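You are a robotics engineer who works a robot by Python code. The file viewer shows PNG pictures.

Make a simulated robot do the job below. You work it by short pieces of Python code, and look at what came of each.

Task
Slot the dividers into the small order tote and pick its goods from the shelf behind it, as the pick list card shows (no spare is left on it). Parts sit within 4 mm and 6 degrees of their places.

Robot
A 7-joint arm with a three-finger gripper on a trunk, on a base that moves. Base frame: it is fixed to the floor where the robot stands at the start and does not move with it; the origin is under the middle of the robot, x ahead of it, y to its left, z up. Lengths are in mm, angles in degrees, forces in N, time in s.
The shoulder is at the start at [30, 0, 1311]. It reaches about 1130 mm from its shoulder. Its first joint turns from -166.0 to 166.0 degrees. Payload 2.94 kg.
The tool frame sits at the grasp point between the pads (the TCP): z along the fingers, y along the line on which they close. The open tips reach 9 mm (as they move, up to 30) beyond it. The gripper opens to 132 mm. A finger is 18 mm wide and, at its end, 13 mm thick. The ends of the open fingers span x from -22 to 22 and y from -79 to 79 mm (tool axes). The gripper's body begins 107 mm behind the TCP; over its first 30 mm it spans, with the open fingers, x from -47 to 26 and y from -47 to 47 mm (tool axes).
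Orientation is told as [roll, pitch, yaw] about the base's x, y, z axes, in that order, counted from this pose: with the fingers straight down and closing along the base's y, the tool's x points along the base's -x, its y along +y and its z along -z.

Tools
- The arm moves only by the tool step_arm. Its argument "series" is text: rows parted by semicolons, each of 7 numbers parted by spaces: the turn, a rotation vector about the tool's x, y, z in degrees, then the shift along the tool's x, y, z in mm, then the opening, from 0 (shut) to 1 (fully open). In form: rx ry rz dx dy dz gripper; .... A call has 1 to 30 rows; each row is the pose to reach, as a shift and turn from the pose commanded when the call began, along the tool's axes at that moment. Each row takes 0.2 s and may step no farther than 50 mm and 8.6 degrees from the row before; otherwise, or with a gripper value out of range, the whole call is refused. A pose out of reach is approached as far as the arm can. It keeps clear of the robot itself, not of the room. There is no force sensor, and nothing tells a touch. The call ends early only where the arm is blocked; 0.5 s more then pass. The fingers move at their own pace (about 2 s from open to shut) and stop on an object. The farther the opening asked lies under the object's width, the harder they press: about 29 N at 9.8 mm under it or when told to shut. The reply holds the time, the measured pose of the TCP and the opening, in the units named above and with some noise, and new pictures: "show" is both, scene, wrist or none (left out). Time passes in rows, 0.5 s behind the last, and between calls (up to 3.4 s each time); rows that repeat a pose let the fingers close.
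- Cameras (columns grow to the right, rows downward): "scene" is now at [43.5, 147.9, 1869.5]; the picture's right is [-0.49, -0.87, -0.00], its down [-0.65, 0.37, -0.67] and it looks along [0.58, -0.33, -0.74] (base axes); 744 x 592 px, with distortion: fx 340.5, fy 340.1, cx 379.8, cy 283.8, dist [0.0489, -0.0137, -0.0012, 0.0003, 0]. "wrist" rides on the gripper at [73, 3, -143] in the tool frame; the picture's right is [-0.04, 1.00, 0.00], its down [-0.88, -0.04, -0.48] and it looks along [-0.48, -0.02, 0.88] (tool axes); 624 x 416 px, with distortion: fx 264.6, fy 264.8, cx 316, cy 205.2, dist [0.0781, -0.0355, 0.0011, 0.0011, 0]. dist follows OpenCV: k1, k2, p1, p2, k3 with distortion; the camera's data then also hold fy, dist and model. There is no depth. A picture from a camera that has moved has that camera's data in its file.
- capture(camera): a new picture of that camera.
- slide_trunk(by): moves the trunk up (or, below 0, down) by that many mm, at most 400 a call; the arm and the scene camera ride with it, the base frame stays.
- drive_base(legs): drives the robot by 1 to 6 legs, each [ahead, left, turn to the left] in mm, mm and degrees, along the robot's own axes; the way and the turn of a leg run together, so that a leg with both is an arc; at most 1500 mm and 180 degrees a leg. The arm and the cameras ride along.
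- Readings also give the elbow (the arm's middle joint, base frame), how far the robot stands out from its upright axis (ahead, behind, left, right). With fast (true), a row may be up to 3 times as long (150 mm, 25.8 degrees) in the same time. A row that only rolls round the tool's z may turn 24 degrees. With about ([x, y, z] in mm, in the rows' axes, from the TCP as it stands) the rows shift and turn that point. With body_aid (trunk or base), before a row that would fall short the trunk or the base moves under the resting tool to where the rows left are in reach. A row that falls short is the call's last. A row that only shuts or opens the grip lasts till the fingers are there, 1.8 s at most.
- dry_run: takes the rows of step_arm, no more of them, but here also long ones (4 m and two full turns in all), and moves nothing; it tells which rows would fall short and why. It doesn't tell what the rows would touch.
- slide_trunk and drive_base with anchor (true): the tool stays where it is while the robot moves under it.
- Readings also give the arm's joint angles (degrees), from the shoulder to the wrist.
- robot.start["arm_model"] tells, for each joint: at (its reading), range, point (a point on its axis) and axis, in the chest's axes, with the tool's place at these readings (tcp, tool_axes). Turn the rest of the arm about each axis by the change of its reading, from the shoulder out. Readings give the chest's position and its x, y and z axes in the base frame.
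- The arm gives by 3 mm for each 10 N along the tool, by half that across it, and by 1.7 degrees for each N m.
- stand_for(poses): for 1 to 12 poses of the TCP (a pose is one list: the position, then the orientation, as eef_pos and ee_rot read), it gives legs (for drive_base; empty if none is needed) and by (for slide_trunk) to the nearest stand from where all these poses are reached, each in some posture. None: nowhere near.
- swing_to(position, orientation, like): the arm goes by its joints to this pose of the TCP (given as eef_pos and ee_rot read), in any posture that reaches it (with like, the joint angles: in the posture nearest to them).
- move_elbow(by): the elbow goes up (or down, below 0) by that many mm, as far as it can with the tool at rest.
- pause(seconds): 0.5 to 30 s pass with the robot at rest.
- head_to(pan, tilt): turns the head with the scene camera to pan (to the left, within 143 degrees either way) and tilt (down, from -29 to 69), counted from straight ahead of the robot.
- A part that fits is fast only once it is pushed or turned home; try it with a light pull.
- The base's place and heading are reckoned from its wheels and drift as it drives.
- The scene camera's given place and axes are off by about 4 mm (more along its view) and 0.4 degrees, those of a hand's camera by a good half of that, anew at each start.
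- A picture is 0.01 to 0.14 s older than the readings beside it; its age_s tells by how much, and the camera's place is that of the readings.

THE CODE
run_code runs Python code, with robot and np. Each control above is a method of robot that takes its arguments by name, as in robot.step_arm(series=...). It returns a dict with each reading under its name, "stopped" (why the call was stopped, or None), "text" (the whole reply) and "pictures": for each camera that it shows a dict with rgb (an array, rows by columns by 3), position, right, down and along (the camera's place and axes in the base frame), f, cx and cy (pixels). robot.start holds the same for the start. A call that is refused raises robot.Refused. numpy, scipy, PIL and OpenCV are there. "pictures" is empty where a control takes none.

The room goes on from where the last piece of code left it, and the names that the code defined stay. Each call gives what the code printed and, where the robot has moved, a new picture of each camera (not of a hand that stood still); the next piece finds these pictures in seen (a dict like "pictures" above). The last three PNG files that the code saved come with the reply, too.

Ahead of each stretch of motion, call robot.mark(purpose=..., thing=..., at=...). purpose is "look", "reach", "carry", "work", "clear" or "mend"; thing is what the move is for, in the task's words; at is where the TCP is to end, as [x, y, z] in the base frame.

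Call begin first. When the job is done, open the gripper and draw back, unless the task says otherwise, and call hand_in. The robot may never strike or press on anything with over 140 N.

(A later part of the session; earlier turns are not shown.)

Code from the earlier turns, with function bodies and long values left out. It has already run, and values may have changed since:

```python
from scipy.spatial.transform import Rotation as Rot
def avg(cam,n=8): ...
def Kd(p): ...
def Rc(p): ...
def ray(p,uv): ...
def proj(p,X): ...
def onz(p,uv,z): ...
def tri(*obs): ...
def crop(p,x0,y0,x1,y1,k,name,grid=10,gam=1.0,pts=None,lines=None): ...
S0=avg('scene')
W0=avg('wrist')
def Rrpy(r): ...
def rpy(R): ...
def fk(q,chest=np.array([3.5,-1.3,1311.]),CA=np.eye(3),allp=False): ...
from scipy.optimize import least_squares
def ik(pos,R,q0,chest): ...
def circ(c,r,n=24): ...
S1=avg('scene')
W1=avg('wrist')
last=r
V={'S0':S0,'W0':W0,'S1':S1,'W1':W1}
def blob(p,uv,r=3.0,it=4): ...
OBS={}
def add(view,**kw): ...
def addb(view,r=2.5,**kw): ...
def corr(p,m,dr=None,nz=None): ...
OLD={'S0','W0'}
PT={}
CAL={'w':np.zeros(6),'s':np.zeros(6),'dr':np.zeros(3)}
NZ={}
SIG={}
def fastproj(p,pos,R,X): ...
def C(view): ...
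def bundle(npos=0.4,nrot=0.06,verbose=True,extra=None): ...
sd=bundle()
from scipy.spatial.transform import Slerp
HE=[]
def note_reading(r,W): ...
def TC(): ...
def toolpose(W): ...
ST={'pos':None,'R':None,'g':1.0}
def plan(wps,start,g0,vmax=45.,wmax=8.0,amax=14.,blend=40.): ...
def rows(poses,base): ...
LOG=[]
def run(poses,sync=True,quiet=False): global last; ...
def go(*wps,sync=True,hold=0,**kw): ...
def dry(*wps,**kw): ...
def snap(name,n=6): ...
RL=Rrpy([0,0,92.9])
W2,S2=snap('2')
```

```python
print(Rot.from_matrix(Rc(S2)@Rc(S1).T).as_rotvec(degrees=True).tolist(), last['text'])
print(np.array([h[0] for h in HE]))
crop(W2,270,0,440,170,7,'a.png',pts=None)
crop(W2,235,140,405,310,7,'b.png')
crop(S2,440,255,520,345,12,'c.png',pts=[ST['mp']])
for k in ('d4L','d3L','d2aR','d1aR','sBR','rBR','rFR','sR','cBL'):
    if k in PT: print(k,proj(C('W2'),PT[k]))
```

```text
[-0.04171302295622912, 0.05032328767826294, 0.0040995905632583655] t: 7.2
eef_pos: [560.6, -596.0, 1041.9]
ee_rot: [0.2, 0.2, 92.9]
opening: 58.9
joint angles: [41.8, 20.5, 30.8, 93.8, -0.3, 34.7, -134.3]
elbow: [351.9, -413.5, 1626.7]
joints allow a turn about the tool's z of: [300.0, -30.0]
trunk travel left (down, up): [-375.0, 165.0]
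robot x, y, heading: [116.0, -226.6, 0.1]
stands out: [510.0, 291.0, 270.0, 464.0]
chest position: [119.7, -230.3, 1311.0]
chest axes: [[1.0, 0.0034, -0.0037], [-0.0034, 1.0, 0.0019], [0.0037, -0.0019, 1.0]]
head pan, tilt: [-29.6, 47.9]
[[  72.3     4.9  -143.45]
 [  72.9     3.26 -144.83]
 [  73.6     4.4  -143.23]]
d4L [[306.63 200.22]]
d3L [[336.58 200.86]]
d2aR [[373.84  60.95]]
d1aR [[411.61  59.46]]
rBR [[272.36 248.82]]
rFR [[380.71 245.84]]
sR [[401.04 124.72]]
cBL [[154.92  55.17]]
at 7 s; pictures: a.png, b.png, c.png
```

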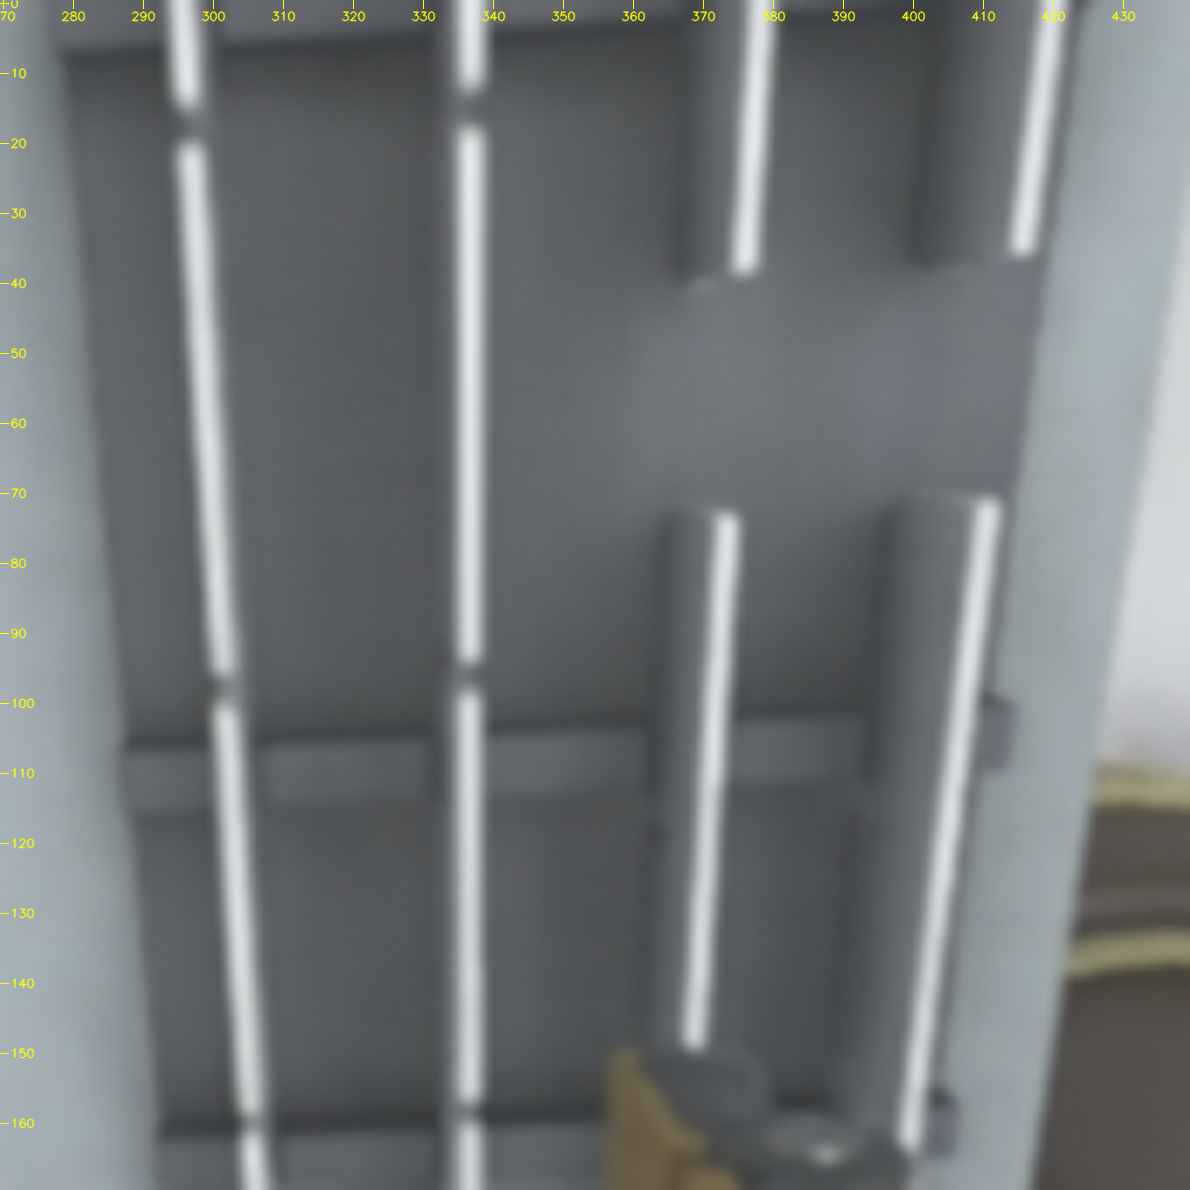

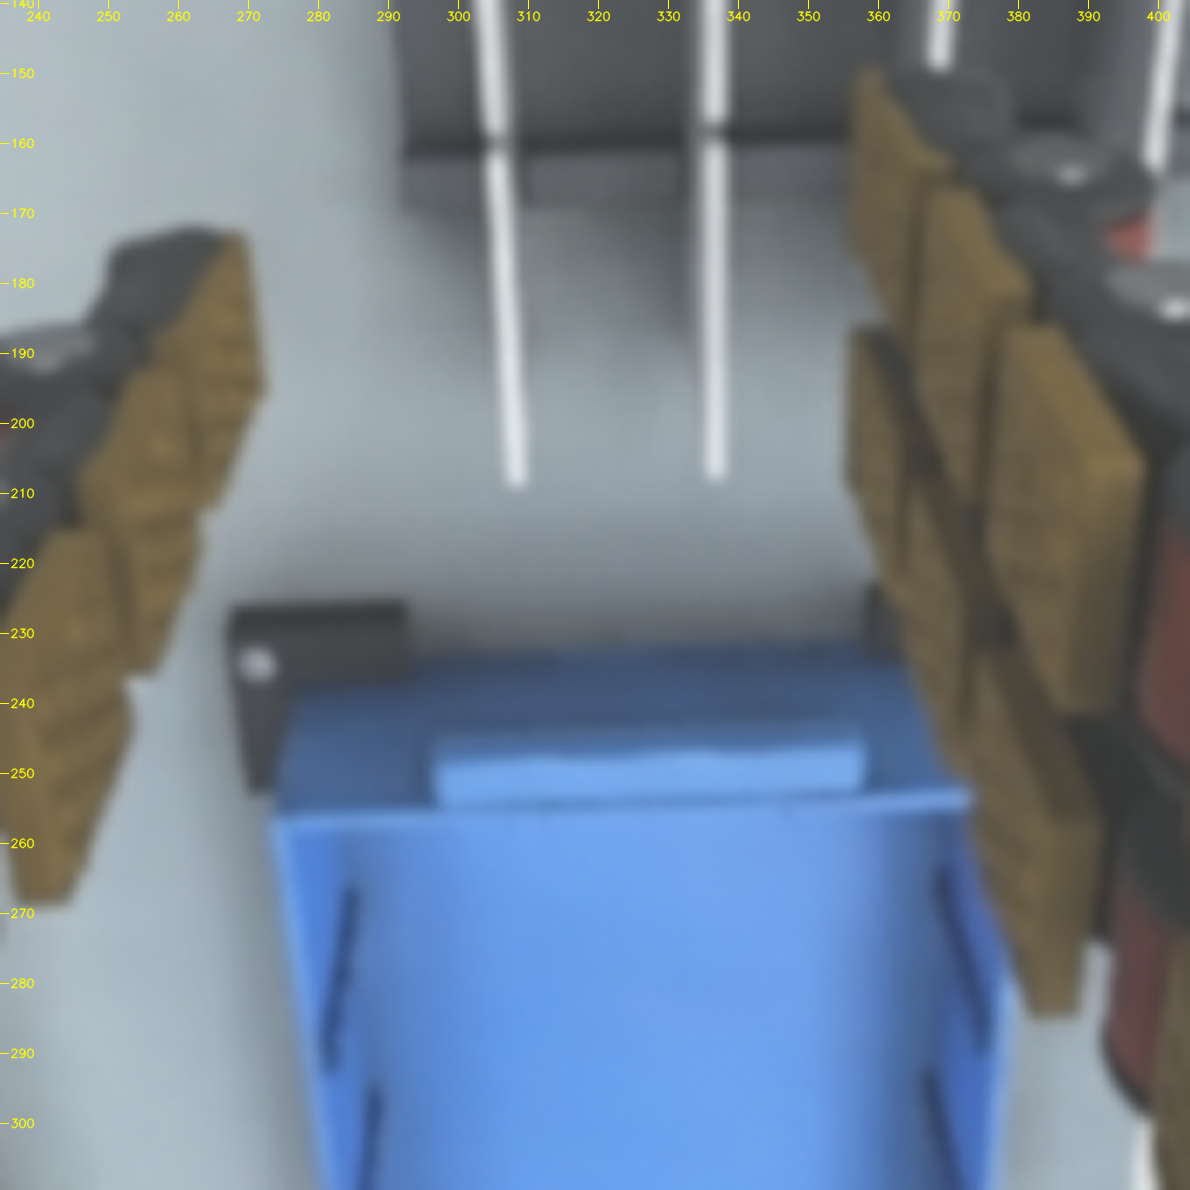

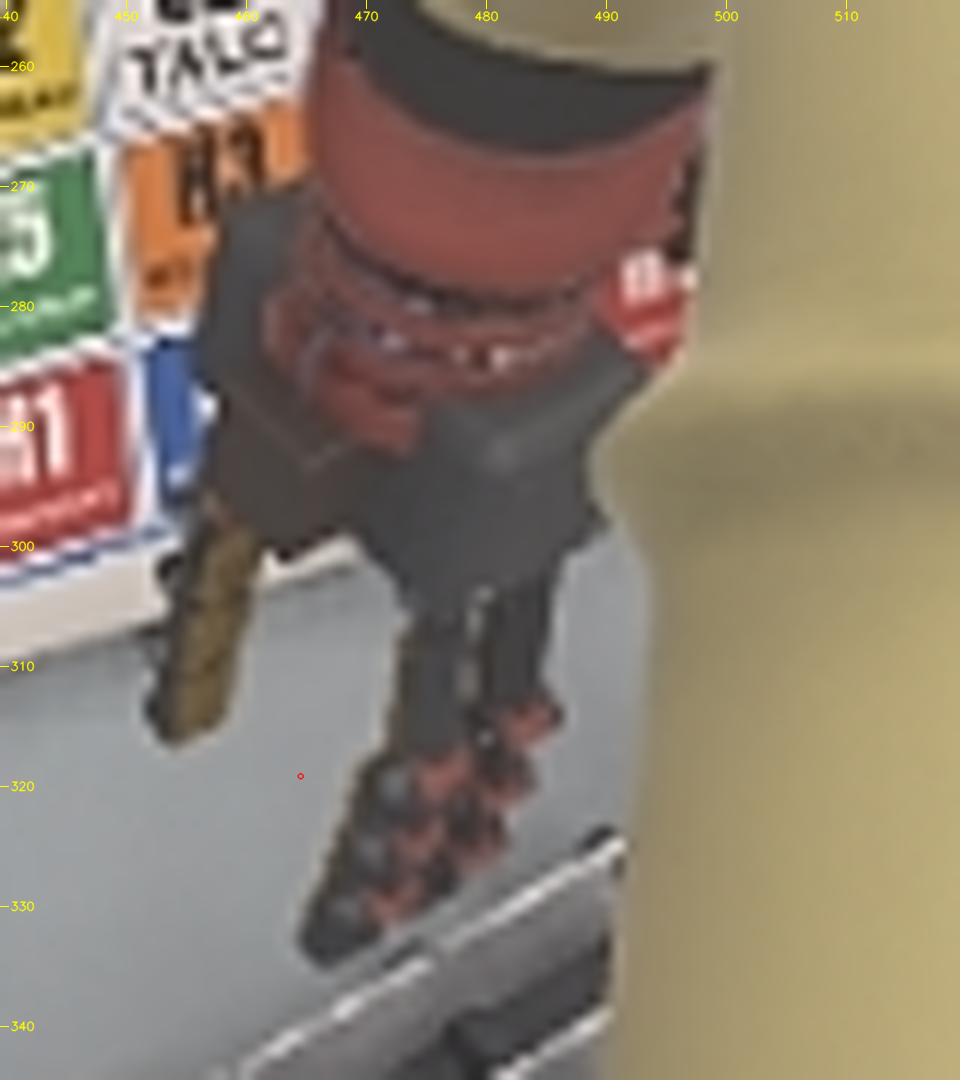

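```python
add('W2',d4L=(308.3,209.3),d3L=(336.8,208.3),d2aR=(373.4,72.5),d1aR=(410.8,70.5),d2bL=(375.9,39),d1bL=(415.5,36.3),rBR=(273.4,256.1),cBL=(156.3,64.7),
    g4a=(305.4,159.7),g4b=(301.5,98.2),g4c=(296.3,17.3),g3a=(336.5,158.4),g3b=(336.6,96.2),g3c=(336.8,15),yBL=(120,331.5),yBR=(112.7,300.3))
add('W1',g4a=(342,160.3),g4b=(311,162.9),g4c=(280.4,165.5),g4d=(250,168.2),g3a=(341,143.4),g3b=(309.2,146.2),g3c=(277.5,149),g3d=(245.7,151.9))
add('W0',g4a=(256.7,205),g4b=(227.7,207.2),g3a=(253.2,190.3),g3b=(223.7,192.8),g3d=(165,197.8))
addb('W2',3,sBR=(271.2,234.4))
for k in ('sFL','sFR','sBL'): OBS[('S2',k)]=blob(S2,OBS[('S1',k)],2); print(k,OBS[('S2',k)],OBS[('S1',k)],proj(C('S2'),PT[k]),proj(C('S1'),PT[k]))
sd=bundle()
for k in sorted(PT): print(k,PT[k],sd[k])
```

```text
sFL (np.float64(306.53), np.float64(498.19)) (np.float64(306.39), np.float64(498.07)) [[306.86 497.72]] [[306.24 498.  ]]
sFR (np.float64(427.61), np.float64(414.86)) (np.float64(427.46), np.float64(414.74)) [[428.07 414.59]] [[427.5  414.81]]
sBL (np.float64(279.99), np.float64(433.73)) (np.float64(279.68), np.float64(433.81)) [[280.12 433.42]] [[279.56 433.71]]
S0 rms 0.21 nz [-0.01  0.04 -0.12  0.05  0.01  0.01] []
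S1 rms 0.18 nz [ 0.    0.02  0.01 -0.03  0.    0.  ] []
S2 rms 0.07 nz [-0.01 -0.05  0.08 -0.02 -0.01 -0.02] []
W0 rms 0.25 nz [ 0.   -0.04  0.38  0.06 -0.03 -0.01] [('sFL', [0.8, -0.0]), ('yBR', [0.3, -0.8])]
W1 rms 0.71 nz [ 0.01  0.17 -0.35 -0.06  0.03  0.03] [('sBR', [-0.1, -5.2]), ('d4L', [0.7, 0.1])]
W2 rms 0.11 nz [ 0.01 -0.13  0.01 -0.   -0.   -0.02] []
{'w': array([ 3.84, -3.13, -2.95, -0.12,  0.04, -0.13]), 's': array([ 0.43,  3.81,  1.18, -0.17,  0.12,  0.02]), 'dr': array([-1.15, -0.64,  0.2 ])} sd [1.19 1.5  1.88 0.12 0.13 0.18 2.49 2.56 2.59 0.13 0.14 0.19 1.24 1.25 0.06]
cBL [ 764.48 -663.04  784.77] [1.61 1.27 3.54]
cTL [ 909.52 -684.56 1048.14] [2.65 1.96 3.12]
cTR [  848.93 -1108.43  1043.19] [8.02 9.86 6.57]
d1aL [ 439.17 -494.23  842.61] [0.96 0.89 3.26]
d1aR [ 448.07 -662.76  842.75] [0.86 0.85 2.89]
d1bL [ 449.75 -694.76  843.59] [0.93 0.91 2.99]
d1bR [ 458.86 -864.09  842.31] [1.49 2.03 4.06]
d2aL [ 481.79 -491.96  841.43] [1.04 0.89 3.29]
d2aR [ 490.03 -661.02  842.68] [0.86 0.84 2.97]
d2bL [ 491.72 -692.5   843.27] [0.92 0.9  3.09]
d2bR [ 500.56 -862.13  842.6 ] [1.61 2.09 4.1 ]
d3L [ 522.85 -483.08  843.46] [0.89 0.84 2.78]
d3R [ 543.39 -867.26  842.69] [1.75 2.19 4.17]
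d4L [ 565.4  -481.29  843.69] [0.96 0.89 2.81]
d4R [ 585.92 -865.58  841.48] [2.44 2.88 5.94]
g3a [ 527.16 -558.87  841.38] [0.86 0.84 3.  ]
g3b [ 530.93 -636.03  842.61] [0.88 0.83 3.15]
g3c [ 534.87 -713.12  842.63] [0.98 1.02 4.03]
g3d [ 540.15 -791.73  840.98] [1.81 1.94 4.63]
g4a [ 569.41 -556.49  841.82] [0.95 0.91 3.13]
g4b [ 572.92 -633.61  844.31] [0.96 0.87 3.25]
g4c [ 577.2  -710.85  841.86] [1.11 1.07 4.67]
lipBR [ 885.53  192.55 1149.52] [3.28 2.74 2.92]
lipbFL [ 847.02  250.45 1041.83] [3.43 2.85 3.15]
lipbFR [ 847.59  190.7  1042.92] [3.27 2.69 3.1 ]
o1 [ 802.62 -172.22  918.13] [2.7  1.73 3.53]
o2 [835.29 -33.04 919.07] [2.95 2.1  3.46]
rBL [601.66  -6.01 843.67] [2.21 1.88 3.18]
rBR [ 622.3  -393.88  844.57] [1.19 1.05 2.79]
rFL [427.63 -15.14 843.73] [2.   1.78 3.13]
rFR [ 447.84 -402.43  843.7 ] [1.09 0.93 3.19]
sBL [609.6    4.88 799.05] [2.58 1.82 4.26]
sBR [ 631.53 -405.59  800.7 ] [1.15 1.28 3.09]
sFL [416.28  -5.   799.58] [2.02 1.77 3.13]
sFR [ 437.67 -412.68  796.25] [0.96 0.86 2.98]
sR [ 428.31 -579.72  784.27] [0.83 0.83 3.08]
yBL [ 816.62 -345.91  942.06] [1.73 1.55 2.6 ]
yBR [ 805.68 -405.73  943.28] [1.62 1.49 2.59]
at 7 s; pictures: none, as the robot has not moved
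```

```python
print(OBS[('W1','sBR')]); OBS[('W1','sBR')]=(396.5,174.3); SIG['sBR']=.3
def toolcam(cal=True):
    t,Rt=TC(); p=dict(W0); p['position']=t; p['right'],p['down'],p['along']=Rt.T
    return corr(p,CAL['w']) if cal else p
def onplane(p,uv,n,d):
    r=ray(p,uv); n=np.array(n,float); t=(d-p['position']@n)/(r@n); return (p['position']+r*t[:,None]).squeeze()
crop(W0,160,170,230,250,12,'a.png'); crop(W0,405,145,475,245,10,'b.png')
for cal in (False,True):
    T=toolcam(cal); print(T['position'])
    print(onplane(T,[(269.5,173),(272.5,196)],[0,1,0],-29.45)); print(onplane(T,[(357,150),(356,175),(356,186.5),(355.5,208)],[0,1,0],29.45))
    print(onplane(T,[(206,186.5),(212,212)],[0,1,0],-66)); print(onplane(T,[(425.5,158.5),(421,185),(419,198),(415.5,221)],[0,1,0],66))
```

```text
(np.float64(396.42), np.float64(180.31))
[  72.93    4.19 -143.84]
[[  9.54 -29.45  19.91]
 [ -7.13 -29.45  19.39]]
[[ 18.57  29.45  32.7 ]
 [  0.15  29.45  33.39]
 [ -8.    29.45  31.49]
 [-25.29  29.45  30.53]]
[[  8.06 -66.     4.98]
 [ -9.26 -66.     3.89]]
[[ 19.09  66.     7.9 ]
 [  2.03  66.     8.05]
 [ -6.92  66.     7.88]
 [-23.95  66.     7.64]]
[  76.92    8.21 -144.93]
[[  5.36 -29.45  38.56]
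 [-13.44 -29.45  38.15]]
[[31.03 29.45  3.23]
 [15.65 29.45  3.52]
 [ 8.88 29.45  1.8 ]
 [-5.47 29.45  0.73]]
[[  7.77 -66.    12.4 ]
 [-10.61 -66.    11.29]]
[[ 26.47  66.    -3.25]
 [ 10.57  66.    -3.23]
 [  2.24  66.    -3.45]
 [-13.6   66.    -3.79]]
at 7 s; pictures: a.png, b.png
```

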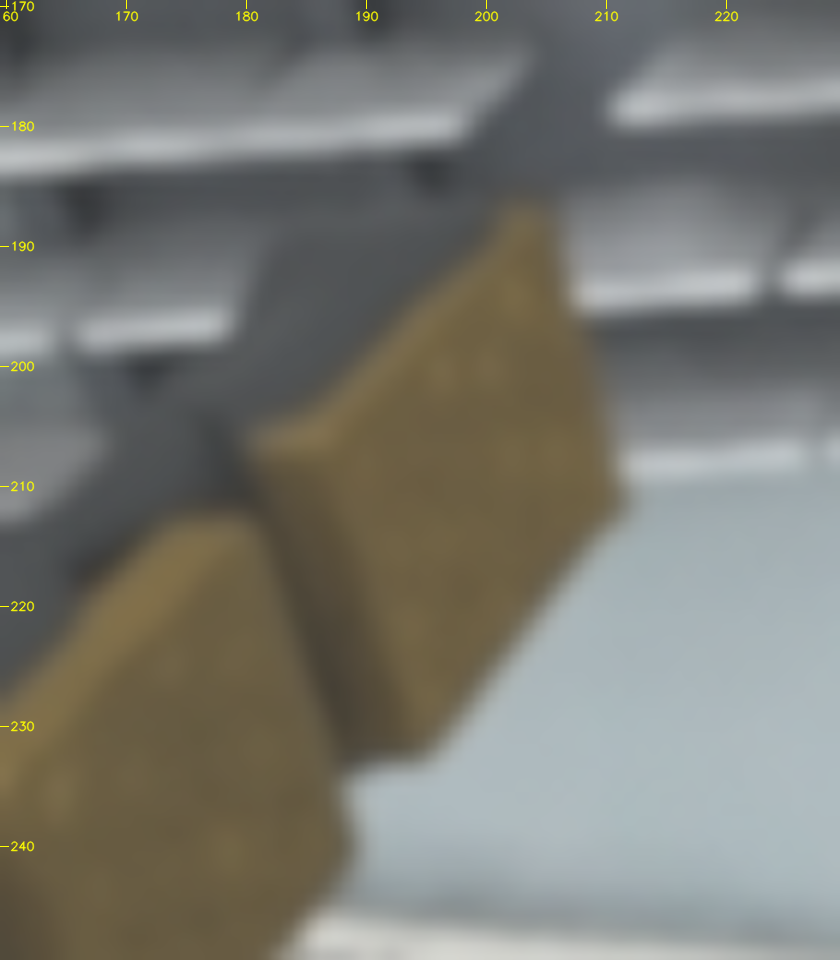

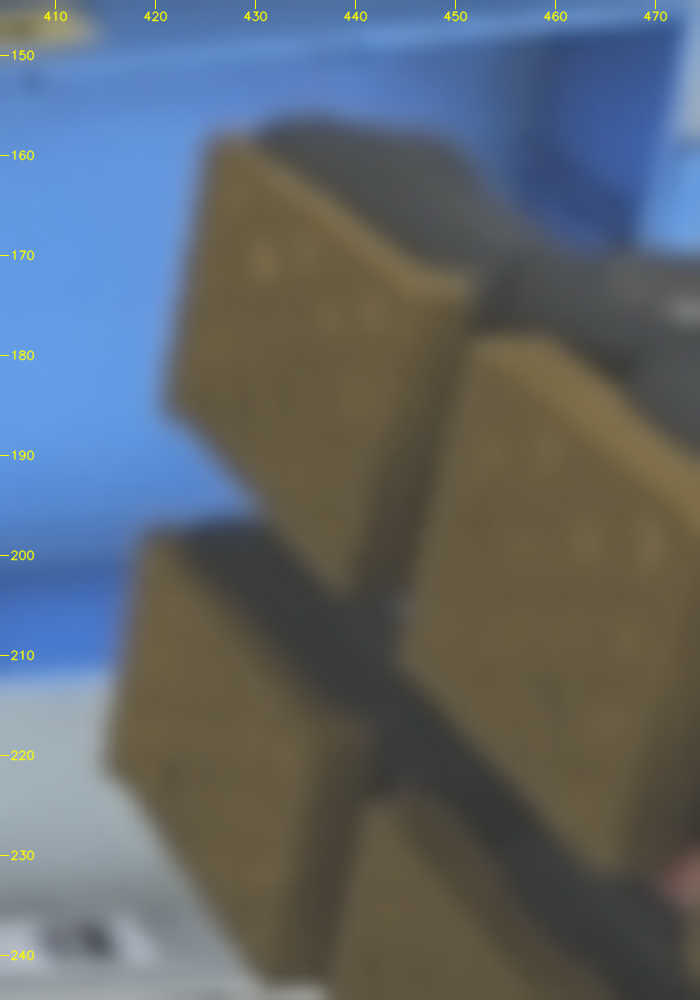

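```python
print(W1['spread'],S1['spread'],W2['spread'],W1['age_s'],W2['age_s'])
Wn=avg('wrist'); Sn=avg('scene')
print(Wn['position'],W2['position'],Sn['position'],S2['position'],Rot.from_matrix(Rc(Wn)@Rc(W2).T).as_rotvec(degrees=True))
print(blob(Wn,(271.2,234.4),3),OBS[('W2','sBR')],blob(Sn,(306.5,498),2),OBS[('S2','sFL')])
LOOSE={'W1':(4,.4),'S1':(1.5,.08)}
FING=[] # (uv, side, x, opening, group)
def addf(op,grp,th,f1,f2):
    FING.extend([(th[0],-1,9,op,grp),(th[1],-1,-9,op,grp),(f1[0],1,22,op,grp),(f1[1],1,4,op,grp),(f2[0],1,-4,op,grp),(f2[1],1,-22,op,grp)])
addf(131.9,0,[(205.7,186.3),(212,212)],[(424.8,157.7),(420.3,185.3)],[(418.5,197.3),(414.7,221.5)])
addf(58.9,1,[(269.5,173),(272.5,196)],[(357,149.7),(355.8,175)],[(356,186.3),(355.3,208.5)])
FZ=np.array([9.,26.,9.,9.])
def bundle(npos=0.4,nrot=0.04,verbose=True,extra=None):
    global FZ
    names=sorted({k for v,k in OBS if sum(1 for a,b in OBS if b==k)>1}); views=sorted({v for v,k in OBS})
    for k in names:
        if k not in PT: PT[k]=tri(*[(C(v),uv) for (v,kk),uv in OBS.items() if kk==k])[0]
    ix={k:i for i,k in enumerate(names)}
    per={v:[(ix[k],uv,SIG.get(k,0.15 if k[0]=='s' else 0.35)) for (vv,k),uv in OBS.items() if vv==v and k in ix] for v in views}
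    x0=np.r_[CAL['w'],CAL['s'],CAL['dr'],np.concatenate([NZ.get(v,np.zeros(6)) for v in views]),np.concatenate([PT[k] for k in names]),FZ]
    n0=15+6*len(views); T0=toolcam(False); nf=len(FZ)
    Rv={v:Rc(V[v]) for v in views}; RT=Rc(T0)
    def f(x,show=False):
        P=x[n0:-nf].reshape(-1,3); fz=x[-nf:]; res=[x[:3]/2.5,x[3:6]/.25,x[6:9]/4,x[9:12]/.4,x[12:14]/5,x[14:15]/.4,(fz[:1]-8.5)/1,(fz[1:]-26)/20]
        Mw=Rot.from_rotvec(np.radians(x[3:6])).as_matrix(); Ms=Rot.from_rotvec(np.radians(x[9:12])).as_matrix()
        X=np.array([[xx,sd_*op/2,fz[g]] for uv,sd_,xx,op,g in FING]); e=fastproj(T0,T0['position']+RT@x[:3],RT@Mw,X)-np.array([a[0] for a in FING]); res.append(e.ravel()/.8)
        if show: print('fingers',e.round(1).tolist(),fz)
        Nz=Rot.from_rotvec(np.radians(x[15:n0].reshape(-1,6)[:,3:])).as_matrix()
        for j,v in enumerate(views):
            nz=x[15+6*j:21+6*j]; a,b=LOOSE.get(v,(npos,nrot)); res+= [nz[:3]/a,nz[3:]/b]
            if not per[v]: continue
            p=V[v]; sc=p['f']>300; pos=p['position']+Rv[v]@(x[6:9] if sc else x[:3])+nz[:3]; R=Nz[j]@Rv[v]@(Ms if sc else Mw)
            if v in OLD:
                c,s_=np.cos(np.radians(x[14])),np.sin(np.radians(x[14])); Z=np.array([[c,-s_,0],[s_,c,0],[0,0,1]]); pos=Z@pos+np.r_[x[12:14],0]; R=Z@R
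            I=[a[0] for a in per[v]]; e=fastproj(p,pos,R,P[I])-np.array([a[1] for a in per[v]])
            sg=np.array([a[2] for a in per[v]])[:,None]; z=e/sg; z=z/(1+(z/2.5)**2)**.25
            res.append(z.ravel())
            if show: print(v,'rms %.2f'%np.sqrt((e**2).mean()),'nz',nz,[(names[i],ee.round(1).tolist()) for i,ee in zip(I,e) if np.abs(ee).max()>.7])
        if extra: res.append(np.array(extra({k:P[i] for k,i in ix.items()})))
        return np.concatenate(res)
    s=least_squares(f,x0,method='lm'); x=s.x; FZ=x[-nf:]
    CAL['w'],CAL['s'],CAL['dr']=x[:6],x[6:12],x[12:15]
    for j,v in enumerate(views): NZ[v]=x[15+6*j:21+6*j]
    for k,i in ix.items(): PT[k]=x[n0+3*i:n0+3*i+3]
    sd=np.sqrt(np.diag(np.linalg.inv(s.jac.T@s.jac)))
    if verbose:
        f(x,True); print(CAL,'sd',sd[:15],'cost',s.cost)
    return {k:sd[n0+3*i:n0+3*i+3] for k,i in ix.items()}
sd=bundle()
for k in sorted(PT): print(k,PT[k],sd[k])
```

```text
[0. 0. 0.] [0. 0. 0.] [0. 0. 0.] 0.029 0.037
[ 560.4 -669.2 1185.4] [ 560.4 -669.2 1185.4] [ 161.   -81.4 1869.5] [ 161.   -81.4 1869.5] [ 0. -0.  0.]
(np.float64(271.47), np.float64(234.35)) (np.float64(271.48), np.float64(234.35)) (np.float64(306.53), np.float64(498.19)) (np.float64(306.53), np.float64(498.19))
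fingers [[-0.3, 0.2], [0.2, -0.1], [0.2, -0.5], [-0.1, 0.2], [-0.2, -0.2], [-0.3, -0.1], [0.3, -0.6], [0.5, -0.1], [-0.1, 0.4], [0.1, 0.7], [-0.4, 0.0], [-0.5, 0.2]] [ 7.93 27.87 26.   26.  ]
S0 rms 0.20 nz [-0.03 -0.13 -0.07  0.    0.01 -0.02] []
S1 rms 0.19 nz [ 0.27  0.72 -0.48 -0.03  0.01  0.04] []
S2 rms 0.06 nz [ 0.02  0.05  0.05  0.01 -0.01  0.  ] []
W0 rms 0.25 nz [ 0.03  0.13  0.17  0.02 -0.01  0.01] [('yBR', [0.4, -1.0])]
W1 rms 0.20 nz [-0.36  6.88 -1.74 -0.4  -0.05  0.04] []
W2 rms 0.11 nz [-0.03 -0.17 -0.1  -0.01  0.   -0.  ] []
{'w': array([ 0.07, -2.41,  0.61, -0.1 ,  0.27,  0.03]), 's': array([ 2.05,  1.8 ,  4.94, -0.3 ,  0.  ,  0.13]), 'dr': array([-0.78,  1.22,  0.25])} sd [0.41 0.57 0.9  0.11 0.11 0.12 2.42 2.34 2.36 0.12 0.12 0.13 1.28 1.36 0.07] cost 55.68682212954555
cBL [ 766.14 -660.95  781.33] [1.39 0.93 2.78]
cTL [ 910.61 -682.48 1045.33] [2.54 1.55 2.41]
cTR [  853.06 -1108.83  1036.3 ] [7.99 9.75 6.24]
d1aL [ 441.45 -492.51  840.37] [0.91 0.95 2.45]
d1aR [ 450.18 -660.57  840.56] [0.77 0.68 1.95]
d1bL [ 451.85 -692.53  841.4 ] [0.83 0.7  2.1 ]
d1bR [ 461.24 -861.74  838.81] [1.29 2.13 3.59]
d2aL [ 483.99 -490.22  839.14] [0.96 0.94 2.49]
d2aR [ 492.1  -658.84  840.28] [0.71 0.66 2.05]
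d2bL [ 493.78 -690.31  840.8 ] [0.74 0.68 2.23]
d2bR [ 502.95 -859.89  838.92] [1.43 2.16 3.65]
d3L [ 524.96 -481.34  841.28] [0.73 0.88 1.86]
d3R [ 545.85 -865.2   838.69] [1.59 2.24 3.74]
d4L [ 567.44 -479.59  841.38] [0.74 0.91 1.89]
d4R [ 588.4  -863.58  837.51] [2.38 2.97 5.82]
g3a [ 529.21 -556.97  839.23] [0.69 0.8  2.12]
g3b [ 532.97 -633.93  840.23] [0.67 0.67 2.29]
g3c [ 536.91 -710.9   840.36] [0.7  0.76 3.35]
g3d [ 542.48 -789.52  837.49] [1.69 1.92 4.21]
g4a [ 571.4  -554.61  839.56] [0.72 0.84 2.28]
g4b [ 574.91 -631.53  841.79] [0.68 0.68 2.41]
g4c [ 579.16 -708.63  839.53] [0.75 0.8  4.05]
lipBR [ 887.67  192.82 1148.51] [2.79 2.74 2.14]
lipbFL [ 848.96  251.04 1041.14] [2.87 2.9  2.45]
lipbFR [ 849.62  191.34 1041.95] [2.76 2.7  2.39]
o1 [ 804.98 -171.05  915.76] [2.46 1.65 2.9 ]
o2 [837.48 -31.88 917.25] [2.61 2.04 2.82]
rBL [604.5   -4.77 840.3 ] [1.8  1.98 2.51]
rBR [ 624.32 -392.39  842.03] [0.89 1.07 1.87]
rFL [430.4  -13.73 840.33] [1.61 1.93 2.44]
rFR [ 450.16 -400.98  841.37] [1.01 1.04 2.38]
sBL [612.3    6.28 796.48] [2.16 1.91 3.78]
sBR [ 633.35 -402.35  795.03] [1.06 1.62 2.95]
sFL [419.09  -3.65 795.9 ] [1.58 1.88 2.41]
sFR [ 440.03 -411.15  793.76] [0.84 0.95 2.05]
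sR [ 430.67 -577.74  781.71] [0.76 0.8  2.16]
yBL [ 818.61 -344.75  938.5 ] [1.27 1.35 1.62]
yBR [ 807.54 -404.47  939.8 ] [1.23 1.25 1.61]
at 7 s; pictures: none, as the robot has not moved
```

```python
go(([577,-670.1,905],RL,0.18),hold=1)
```

```text
t 9.2 stop None pos [ 576.56 -670.25  906.02] rpy [-0.26 -0.22 92.97] err [-0.44 -0.15  1.02] [ 0.23 -0.25  0.07] open 23.6 q [46.2, 39.8, 31.6, 78.6, 1.0, 29.8, -139.9] chest [120.3, -232.4, 1309.5]
at 9 s; pictures: scene, wrist
```

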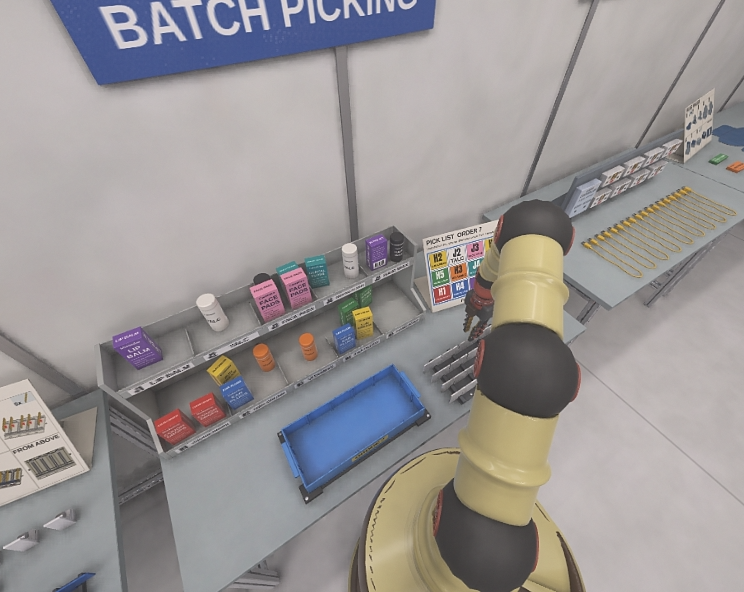

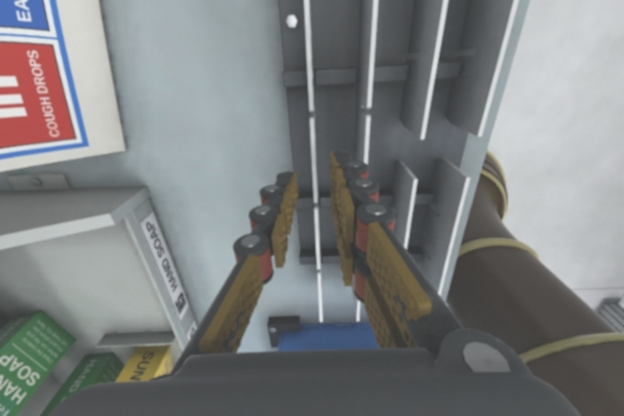

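```python
W3,S3=snap('3'); print(toolpose(W3)[0],rpy(toolpose(W3)[1]),ST['mp'])
crop(W3,200,0,480,200,5,'a.png',pts=None); crop(W3,200,150,480,360,5,'b.png')
for k in ('d4L','d3L','g4a','g4b','g4c','g3a','g3b','g3c','d2aR','d1aR','d2bL','d1bL','sBR','rBR','rFR','sR','cBL'):
    if k in PT: print(k,proj(C('W3'),PT[k]))
```

```text
[ 576.56 -670.25  906.02] [-0.26 -0.22 92.97] [ 576.56 -670.25  906.02]
d4L [[321.36 321.52]]
d3L [[358.42 320.92]]
g4a [[318.84 270.32]]
g4b [[316.21 206.11]]
g4c [[311.68 114.83]]
g3a [[359.93 268.85]]
g3b [[363.42 203.35]]
g3c [[368.56 112.18]]
d2aR [[415.52 177.67]]
d1aR [[467.94 176.11]]
d2bL [[421.66 140.24]]
d1bL [[478.78 137.42]]
sBR [[273.94 329.63]]
rBR [[276.1  368.09]]
rFR [[412.36 365.43]]
sR [[439.05 222.67]]
cBL [[126.34 149.66]]
at 9 s; pictures: a.png, b.png
```

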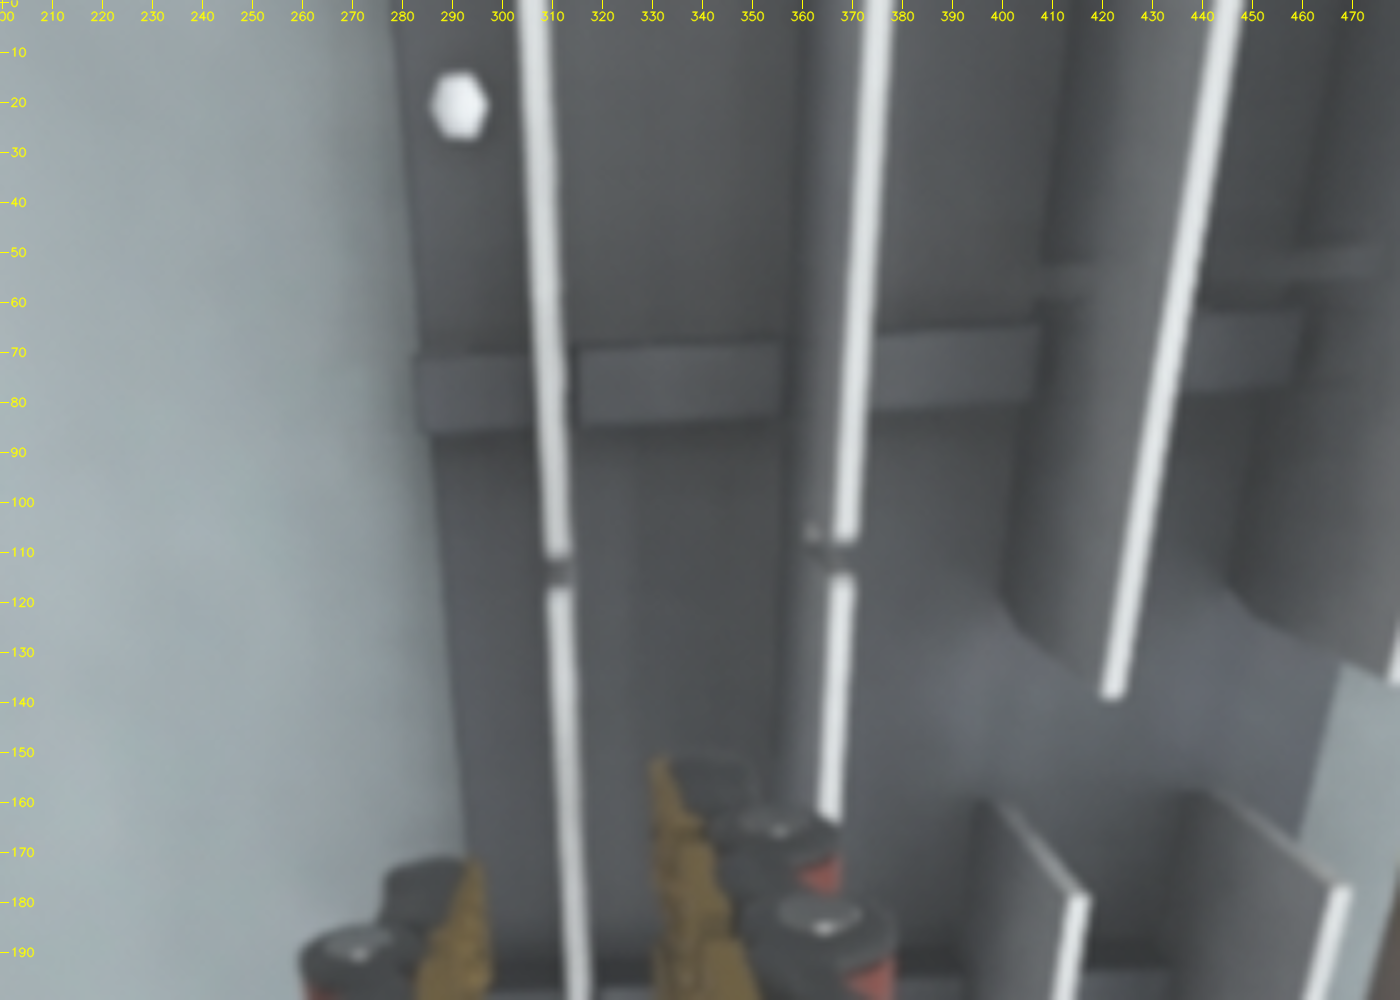

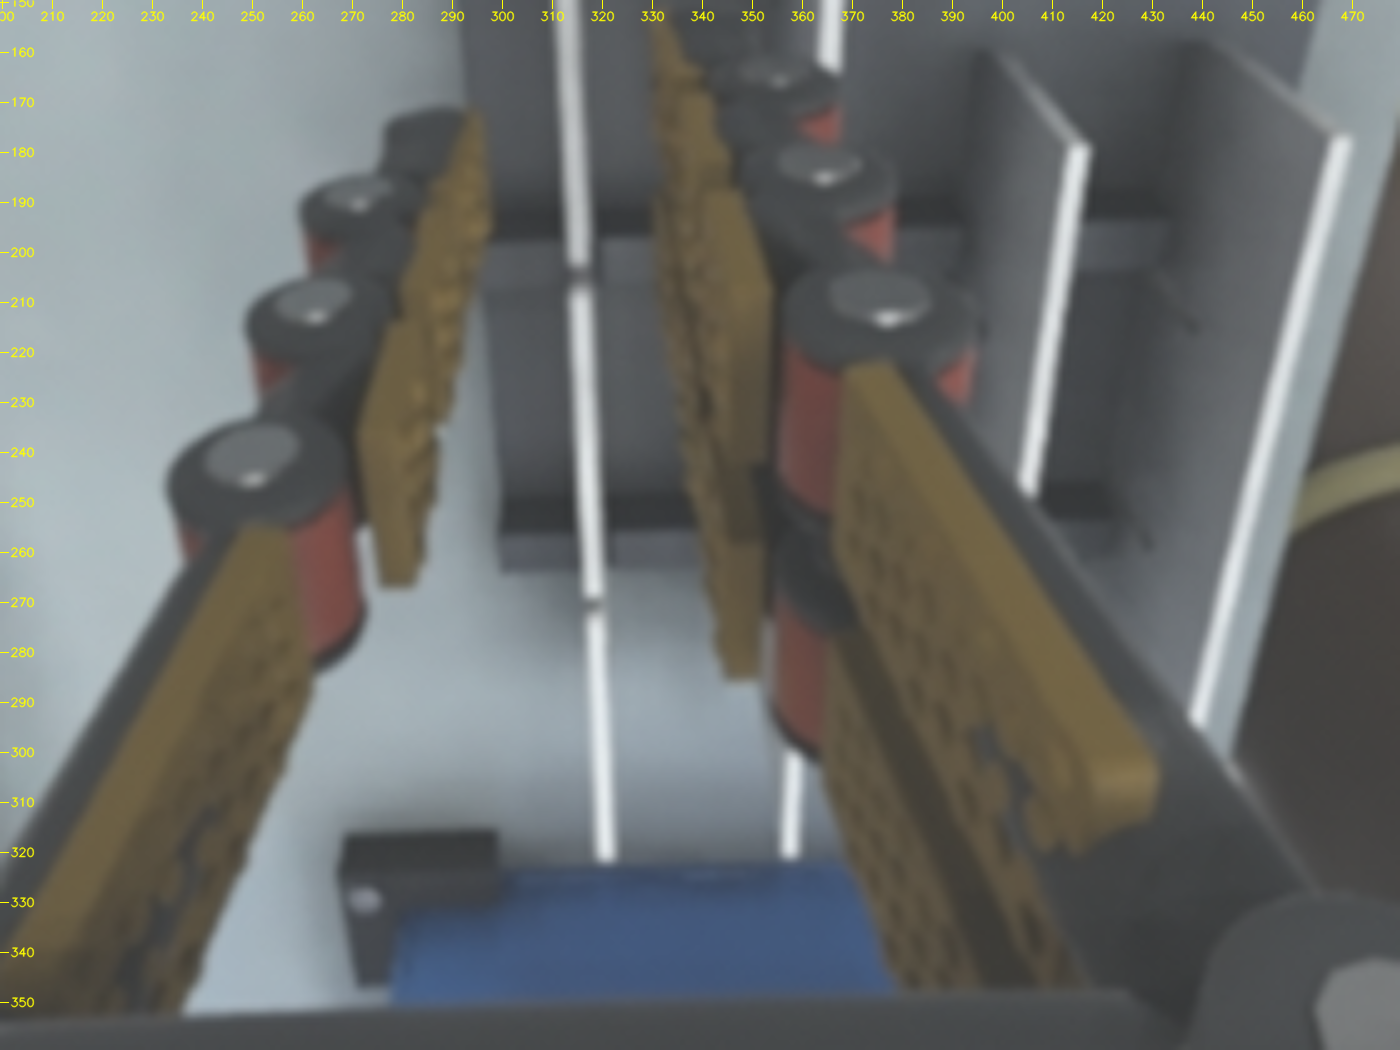

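```python
add('W3',d4L=(320.8,321.9),d3L=(357.5,321.2),g4a=(318.4,270.7),g4b=(315.4,204.8),g4c=(311.2,114.2),g3c=(368.3,111.3),d2aR=(415.4,178.4),d1aR=(468,176.5),d2bL=(421.8,139.5),d1bL=(478.5,136.5),d1aL=(438.4,294.8))
addb('W3',3.5,sBR=(272.5,329.6))
addf(23.6,2,[(296,171.5),(298.2,195)],[(329.8,151),(330,176)],[(330,187),(330.4,208)]); FING[:]=FING[:-3]
sd=bundle()
for k in sorted(PT):
    if k[0] in 'dgrs': print(k,PT[k],sd[k])
```

```text
fingers [[-0.2, 0.2], [0.3, -0.1], [0.2, -0.6], [-0.0, 0.2], [-0.1, -0.2], [-0.2, -0.1], [0.4, -0.6], [0.6, -0.1], [-0.1, 0.4], [0.2, 0.7], [-0.4, 0.0], [-0.4, 0.2], [-0.3, -0.2], [-0.5, -0.1], [0.1, 0.2]] [ 7.93 27.92 28.08 26.  ]
S0 rms 0.24 nz [-0.05 -0.07 -0.07  0.01  0.01 -0.02] [('d1aL', [0.1, 0.9])]
S1 rms 0.21 nz [ 0.31  0.55 -0.46 -0.03  0.01  0.05] [('d1aL', [0.2, 0.7])]
S2 rms 0.06 nz [ 0.04  0.    0.05 -0.   -0.01  0.  ] []
W0 rms 0.32 nz [ 0.05  0.07  0.19  0.01 -0.01  0.01] [('d1aL', [-1.4, -0.6]), ('yBR', [0.4, -1.0])]
W1 rms 0.41 nz [-0.85  5.84 -2.13 -0.36 -0.12  0.06] [('d4L', [0.8, 0.2]), ('d1aL', [-2.7, 0.2])]
W2 rms 0.13 nz [ 0.1  -0.35  0.04 -0.02 -0.01 -0.03] []
W3 rms 2.68 nz [-0.14  0.25 -0.16  0.    0.01  0.02] [('d1aL', [-8.8, 9.7])]
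{'w': array([ 0.73, -2.15,  0.56, -0.05,  0.23,  0.02]), 's': array([ 1.72,  2.15,  4.97, -0.28,  0.03,  0.1 ]), 'dr': array([-0.77,  0.54,  0.27])} sd [0.38 0.56 0.89 0.1  0.11 0.12 2.38 2.32 2.09 0.12 0.12 0.13 1.19 1.28 0.07] cost 146.13353222133597
d1aL [ 442.74 -497.36  829.99] [0.83 1.18 2.28]
d1aR [ 450.2  -660.65  841.77] [0.6  0.55 1.38]
d1bL [ 451.72 -692.91  841.51] [0.64 0.51 1.45]
d1bR [ 461.16 -861.82  839.81] [1.16 2.02 3.3 ]
d2aL [ 483.95 -490.77  839.3 ] [0.89 0.86 2.24]
d2aR [ 492.07 -658.86  841.89] [0.52 0.52 1.45]
d2bL [ 493.49 -690.68  841.41] [0.55 0.49 1.53]
d2bR [ 502.82 -859.97  839.88] [1.32 2.05 3.37]
d3L [ 525.14 -481.73  841.81] [0.59 0.77 1.35]
d3R [ 545.69 -865.28  839.62] [1.49 2.14 3.46]
d4L [ 567.33 -480.01  842.11] [0.58 0.8  1.37]
d4R [ 588.1  -863.54  838.69] [2.3  2.88 5.62]
g3a [ 529.1  -557.38  839.73] [0.59 0.71 1.83]
g3b [ 532.82 -634.27  840.87] [0.54 0.58 1.96]
g3c [ 536.63 -711.24  840.72] [0.49 0.46 1.83]
g3d [ 542.34 -789.75  838.24] [1.61 1.84 3.98]
g4a [ 571.18 -555.11  840.77] [0.49 0.75 1.47]
g4b [ 574.95 -631.96  840.91] [0.44 0.59 1.56]
g4c [ 578.87 -708.91  840.34] [0.45 0.47 1.94]
rBL [604.29  -5.33 840.16] [1.77 1.64 2.31]
rBR [ 624.21 -392.86  842.25] [0.84 0.92 1.6 ]
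rFL [430.25 -14.34 840.14] [1.58 1.59 2.22]
rFR [ 450.12 -401.55  841.42] [0.95 0.91 2.13]
sBL [612.16   5.69 796.12] [2.13 1.54 3.62]
sBR [ 634.02 -402.56  794.81] [0.79 1.2  1.71]
sFL [418.92  -4.29 795.71] [1.55 1.52 2.16]
sFR [ 439.99 -411.74  793.83] [0.76 0.81 1.71]
sR [ 430.65 -578.3   782.03] [0.61 0.72 1.77]
at 9 s; pictures: none, as the robot has not moved
```

```python
del OBS[('W3','d1aL')]
sd=bundle(verbose=False)
c4=(PT['g4b']+PT['g4c'])/2; c3=(PT['g3b']+PT['g3c'])/2; print(c4,c3,CAL)
for a,b in (('d4L','g4c'),('d3L','g3c')): d=PT[a]-PT[b]; print(np.degrees(np.arctan2(-d[0],d[1])))
G=np.array([c4[0],c4[1],838.]); RL=Rrpy([0,0,92.9])
ps=plan([(G,RL,0.13,25)],(ST['pos'],ST['R']),ST['g'])
ps+=[(G,RL,0.13),(G,RL,0.0),(G,RL,0.0)]
r=run(ps,sync=False)
```

```text
[ 576.9  -670.47  840.61] [ 534.73 -672.8   840.83] {'w': array([ 0.72, -2.08,  0.55, -0.04,  0.23, -0.  ]), 's': array([ 1.52,  1.82,  5.78, -0.3 ,  0.05,  0.09]), 'dr': array([-0.22,  0.67,  0.24])}
2.902278278286064
2.8772228754012636
t 11.8 stop None pos [ 577.43 -670.15  836.87] rpy [-0.06 -0.01 92.68] err [ 0.53  0.33 -1.13] [ 0.01 -0.06 -0.22] open 3.0 q [46.0, 47.3, 32.6, 73.8, 0.2, 26.0, -138.7] chest [120.4, -232.6, 1309.4]
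at 12 s; pictures: scene, wrist
```

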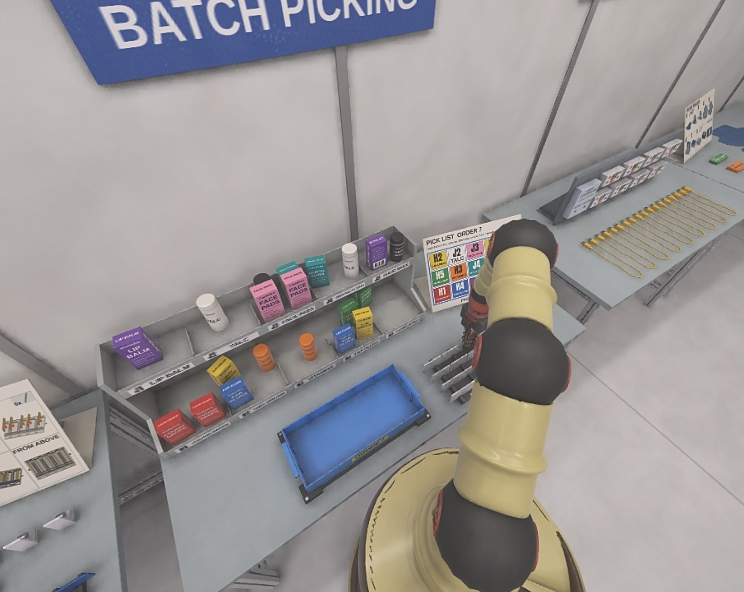

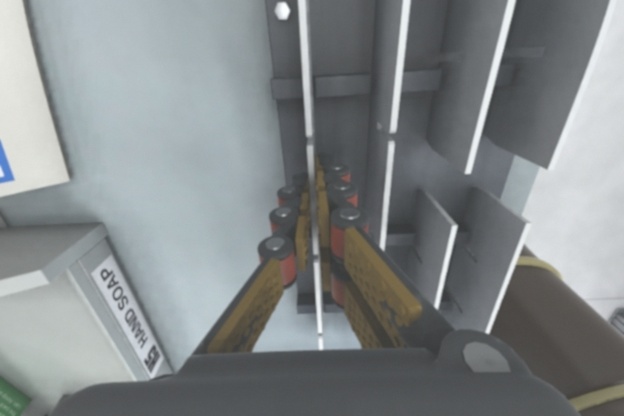

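```python
W4,S4=snap('4'); print(toolpose(W4)[0],rpy(toolpose(W4)[1]))
crop(W4,240,0,440,190,6,'a.png'); crop(W4,240,170,440,360,6,'b.png')
for k in ('d4L','d3L','g4a','g4b','g4c','g3a','g3b','g3c','d2aR','d1aR','d2bL','d1bL','sR','cBL'):
    if k in PT: print(k,proj(C('W4'),PT[k]))
print(blob(W3,(291.5,20.5),8),blob(W4,(282,11),10))
```

```text
[ 577.43 -670.15  836.87] [-0.06 -0.01 92.68]
d4L [[324.64 390.18]]
d3L [[371.45 389.14]]
g4a [[321.45 332.91]]
g4b [[317.3  255.33]]
g4c [[310.87 138.56]]
g3a [[374.99 330.5 ]]
g3b [[381.77 253.08]]
g3c [[392.9  134.13]]
d2aR [[455.93 222.29]]
d1aR [[530.01 220.21]]
d2bL [[468.09 172.13]]
d1bL [[550.53 168.1 ]]
sR [[471.65 262.43]]
cBL [[ 70.31 177.38]]
Traceback (most recent call last):
  File "code21", line 6, in <module>
    print(blob(W3,(291.5,20.5),8),blob(W4,(282,11),10))
                                  ~~~~^^^^^^^^^^^^^^^^
  File "code10", line 10, in blob
    th=G[m].min()+.5*(G[m].max()-G[m].min()); w=np.clip(G-th,0,None)*m
       ~^^^
IndexError: boolean index did not match indexed array along axis 0; size of axis is 0 but size of corresponding boolean axis is 26
at 12 s; pictures: a.png, b.png
```

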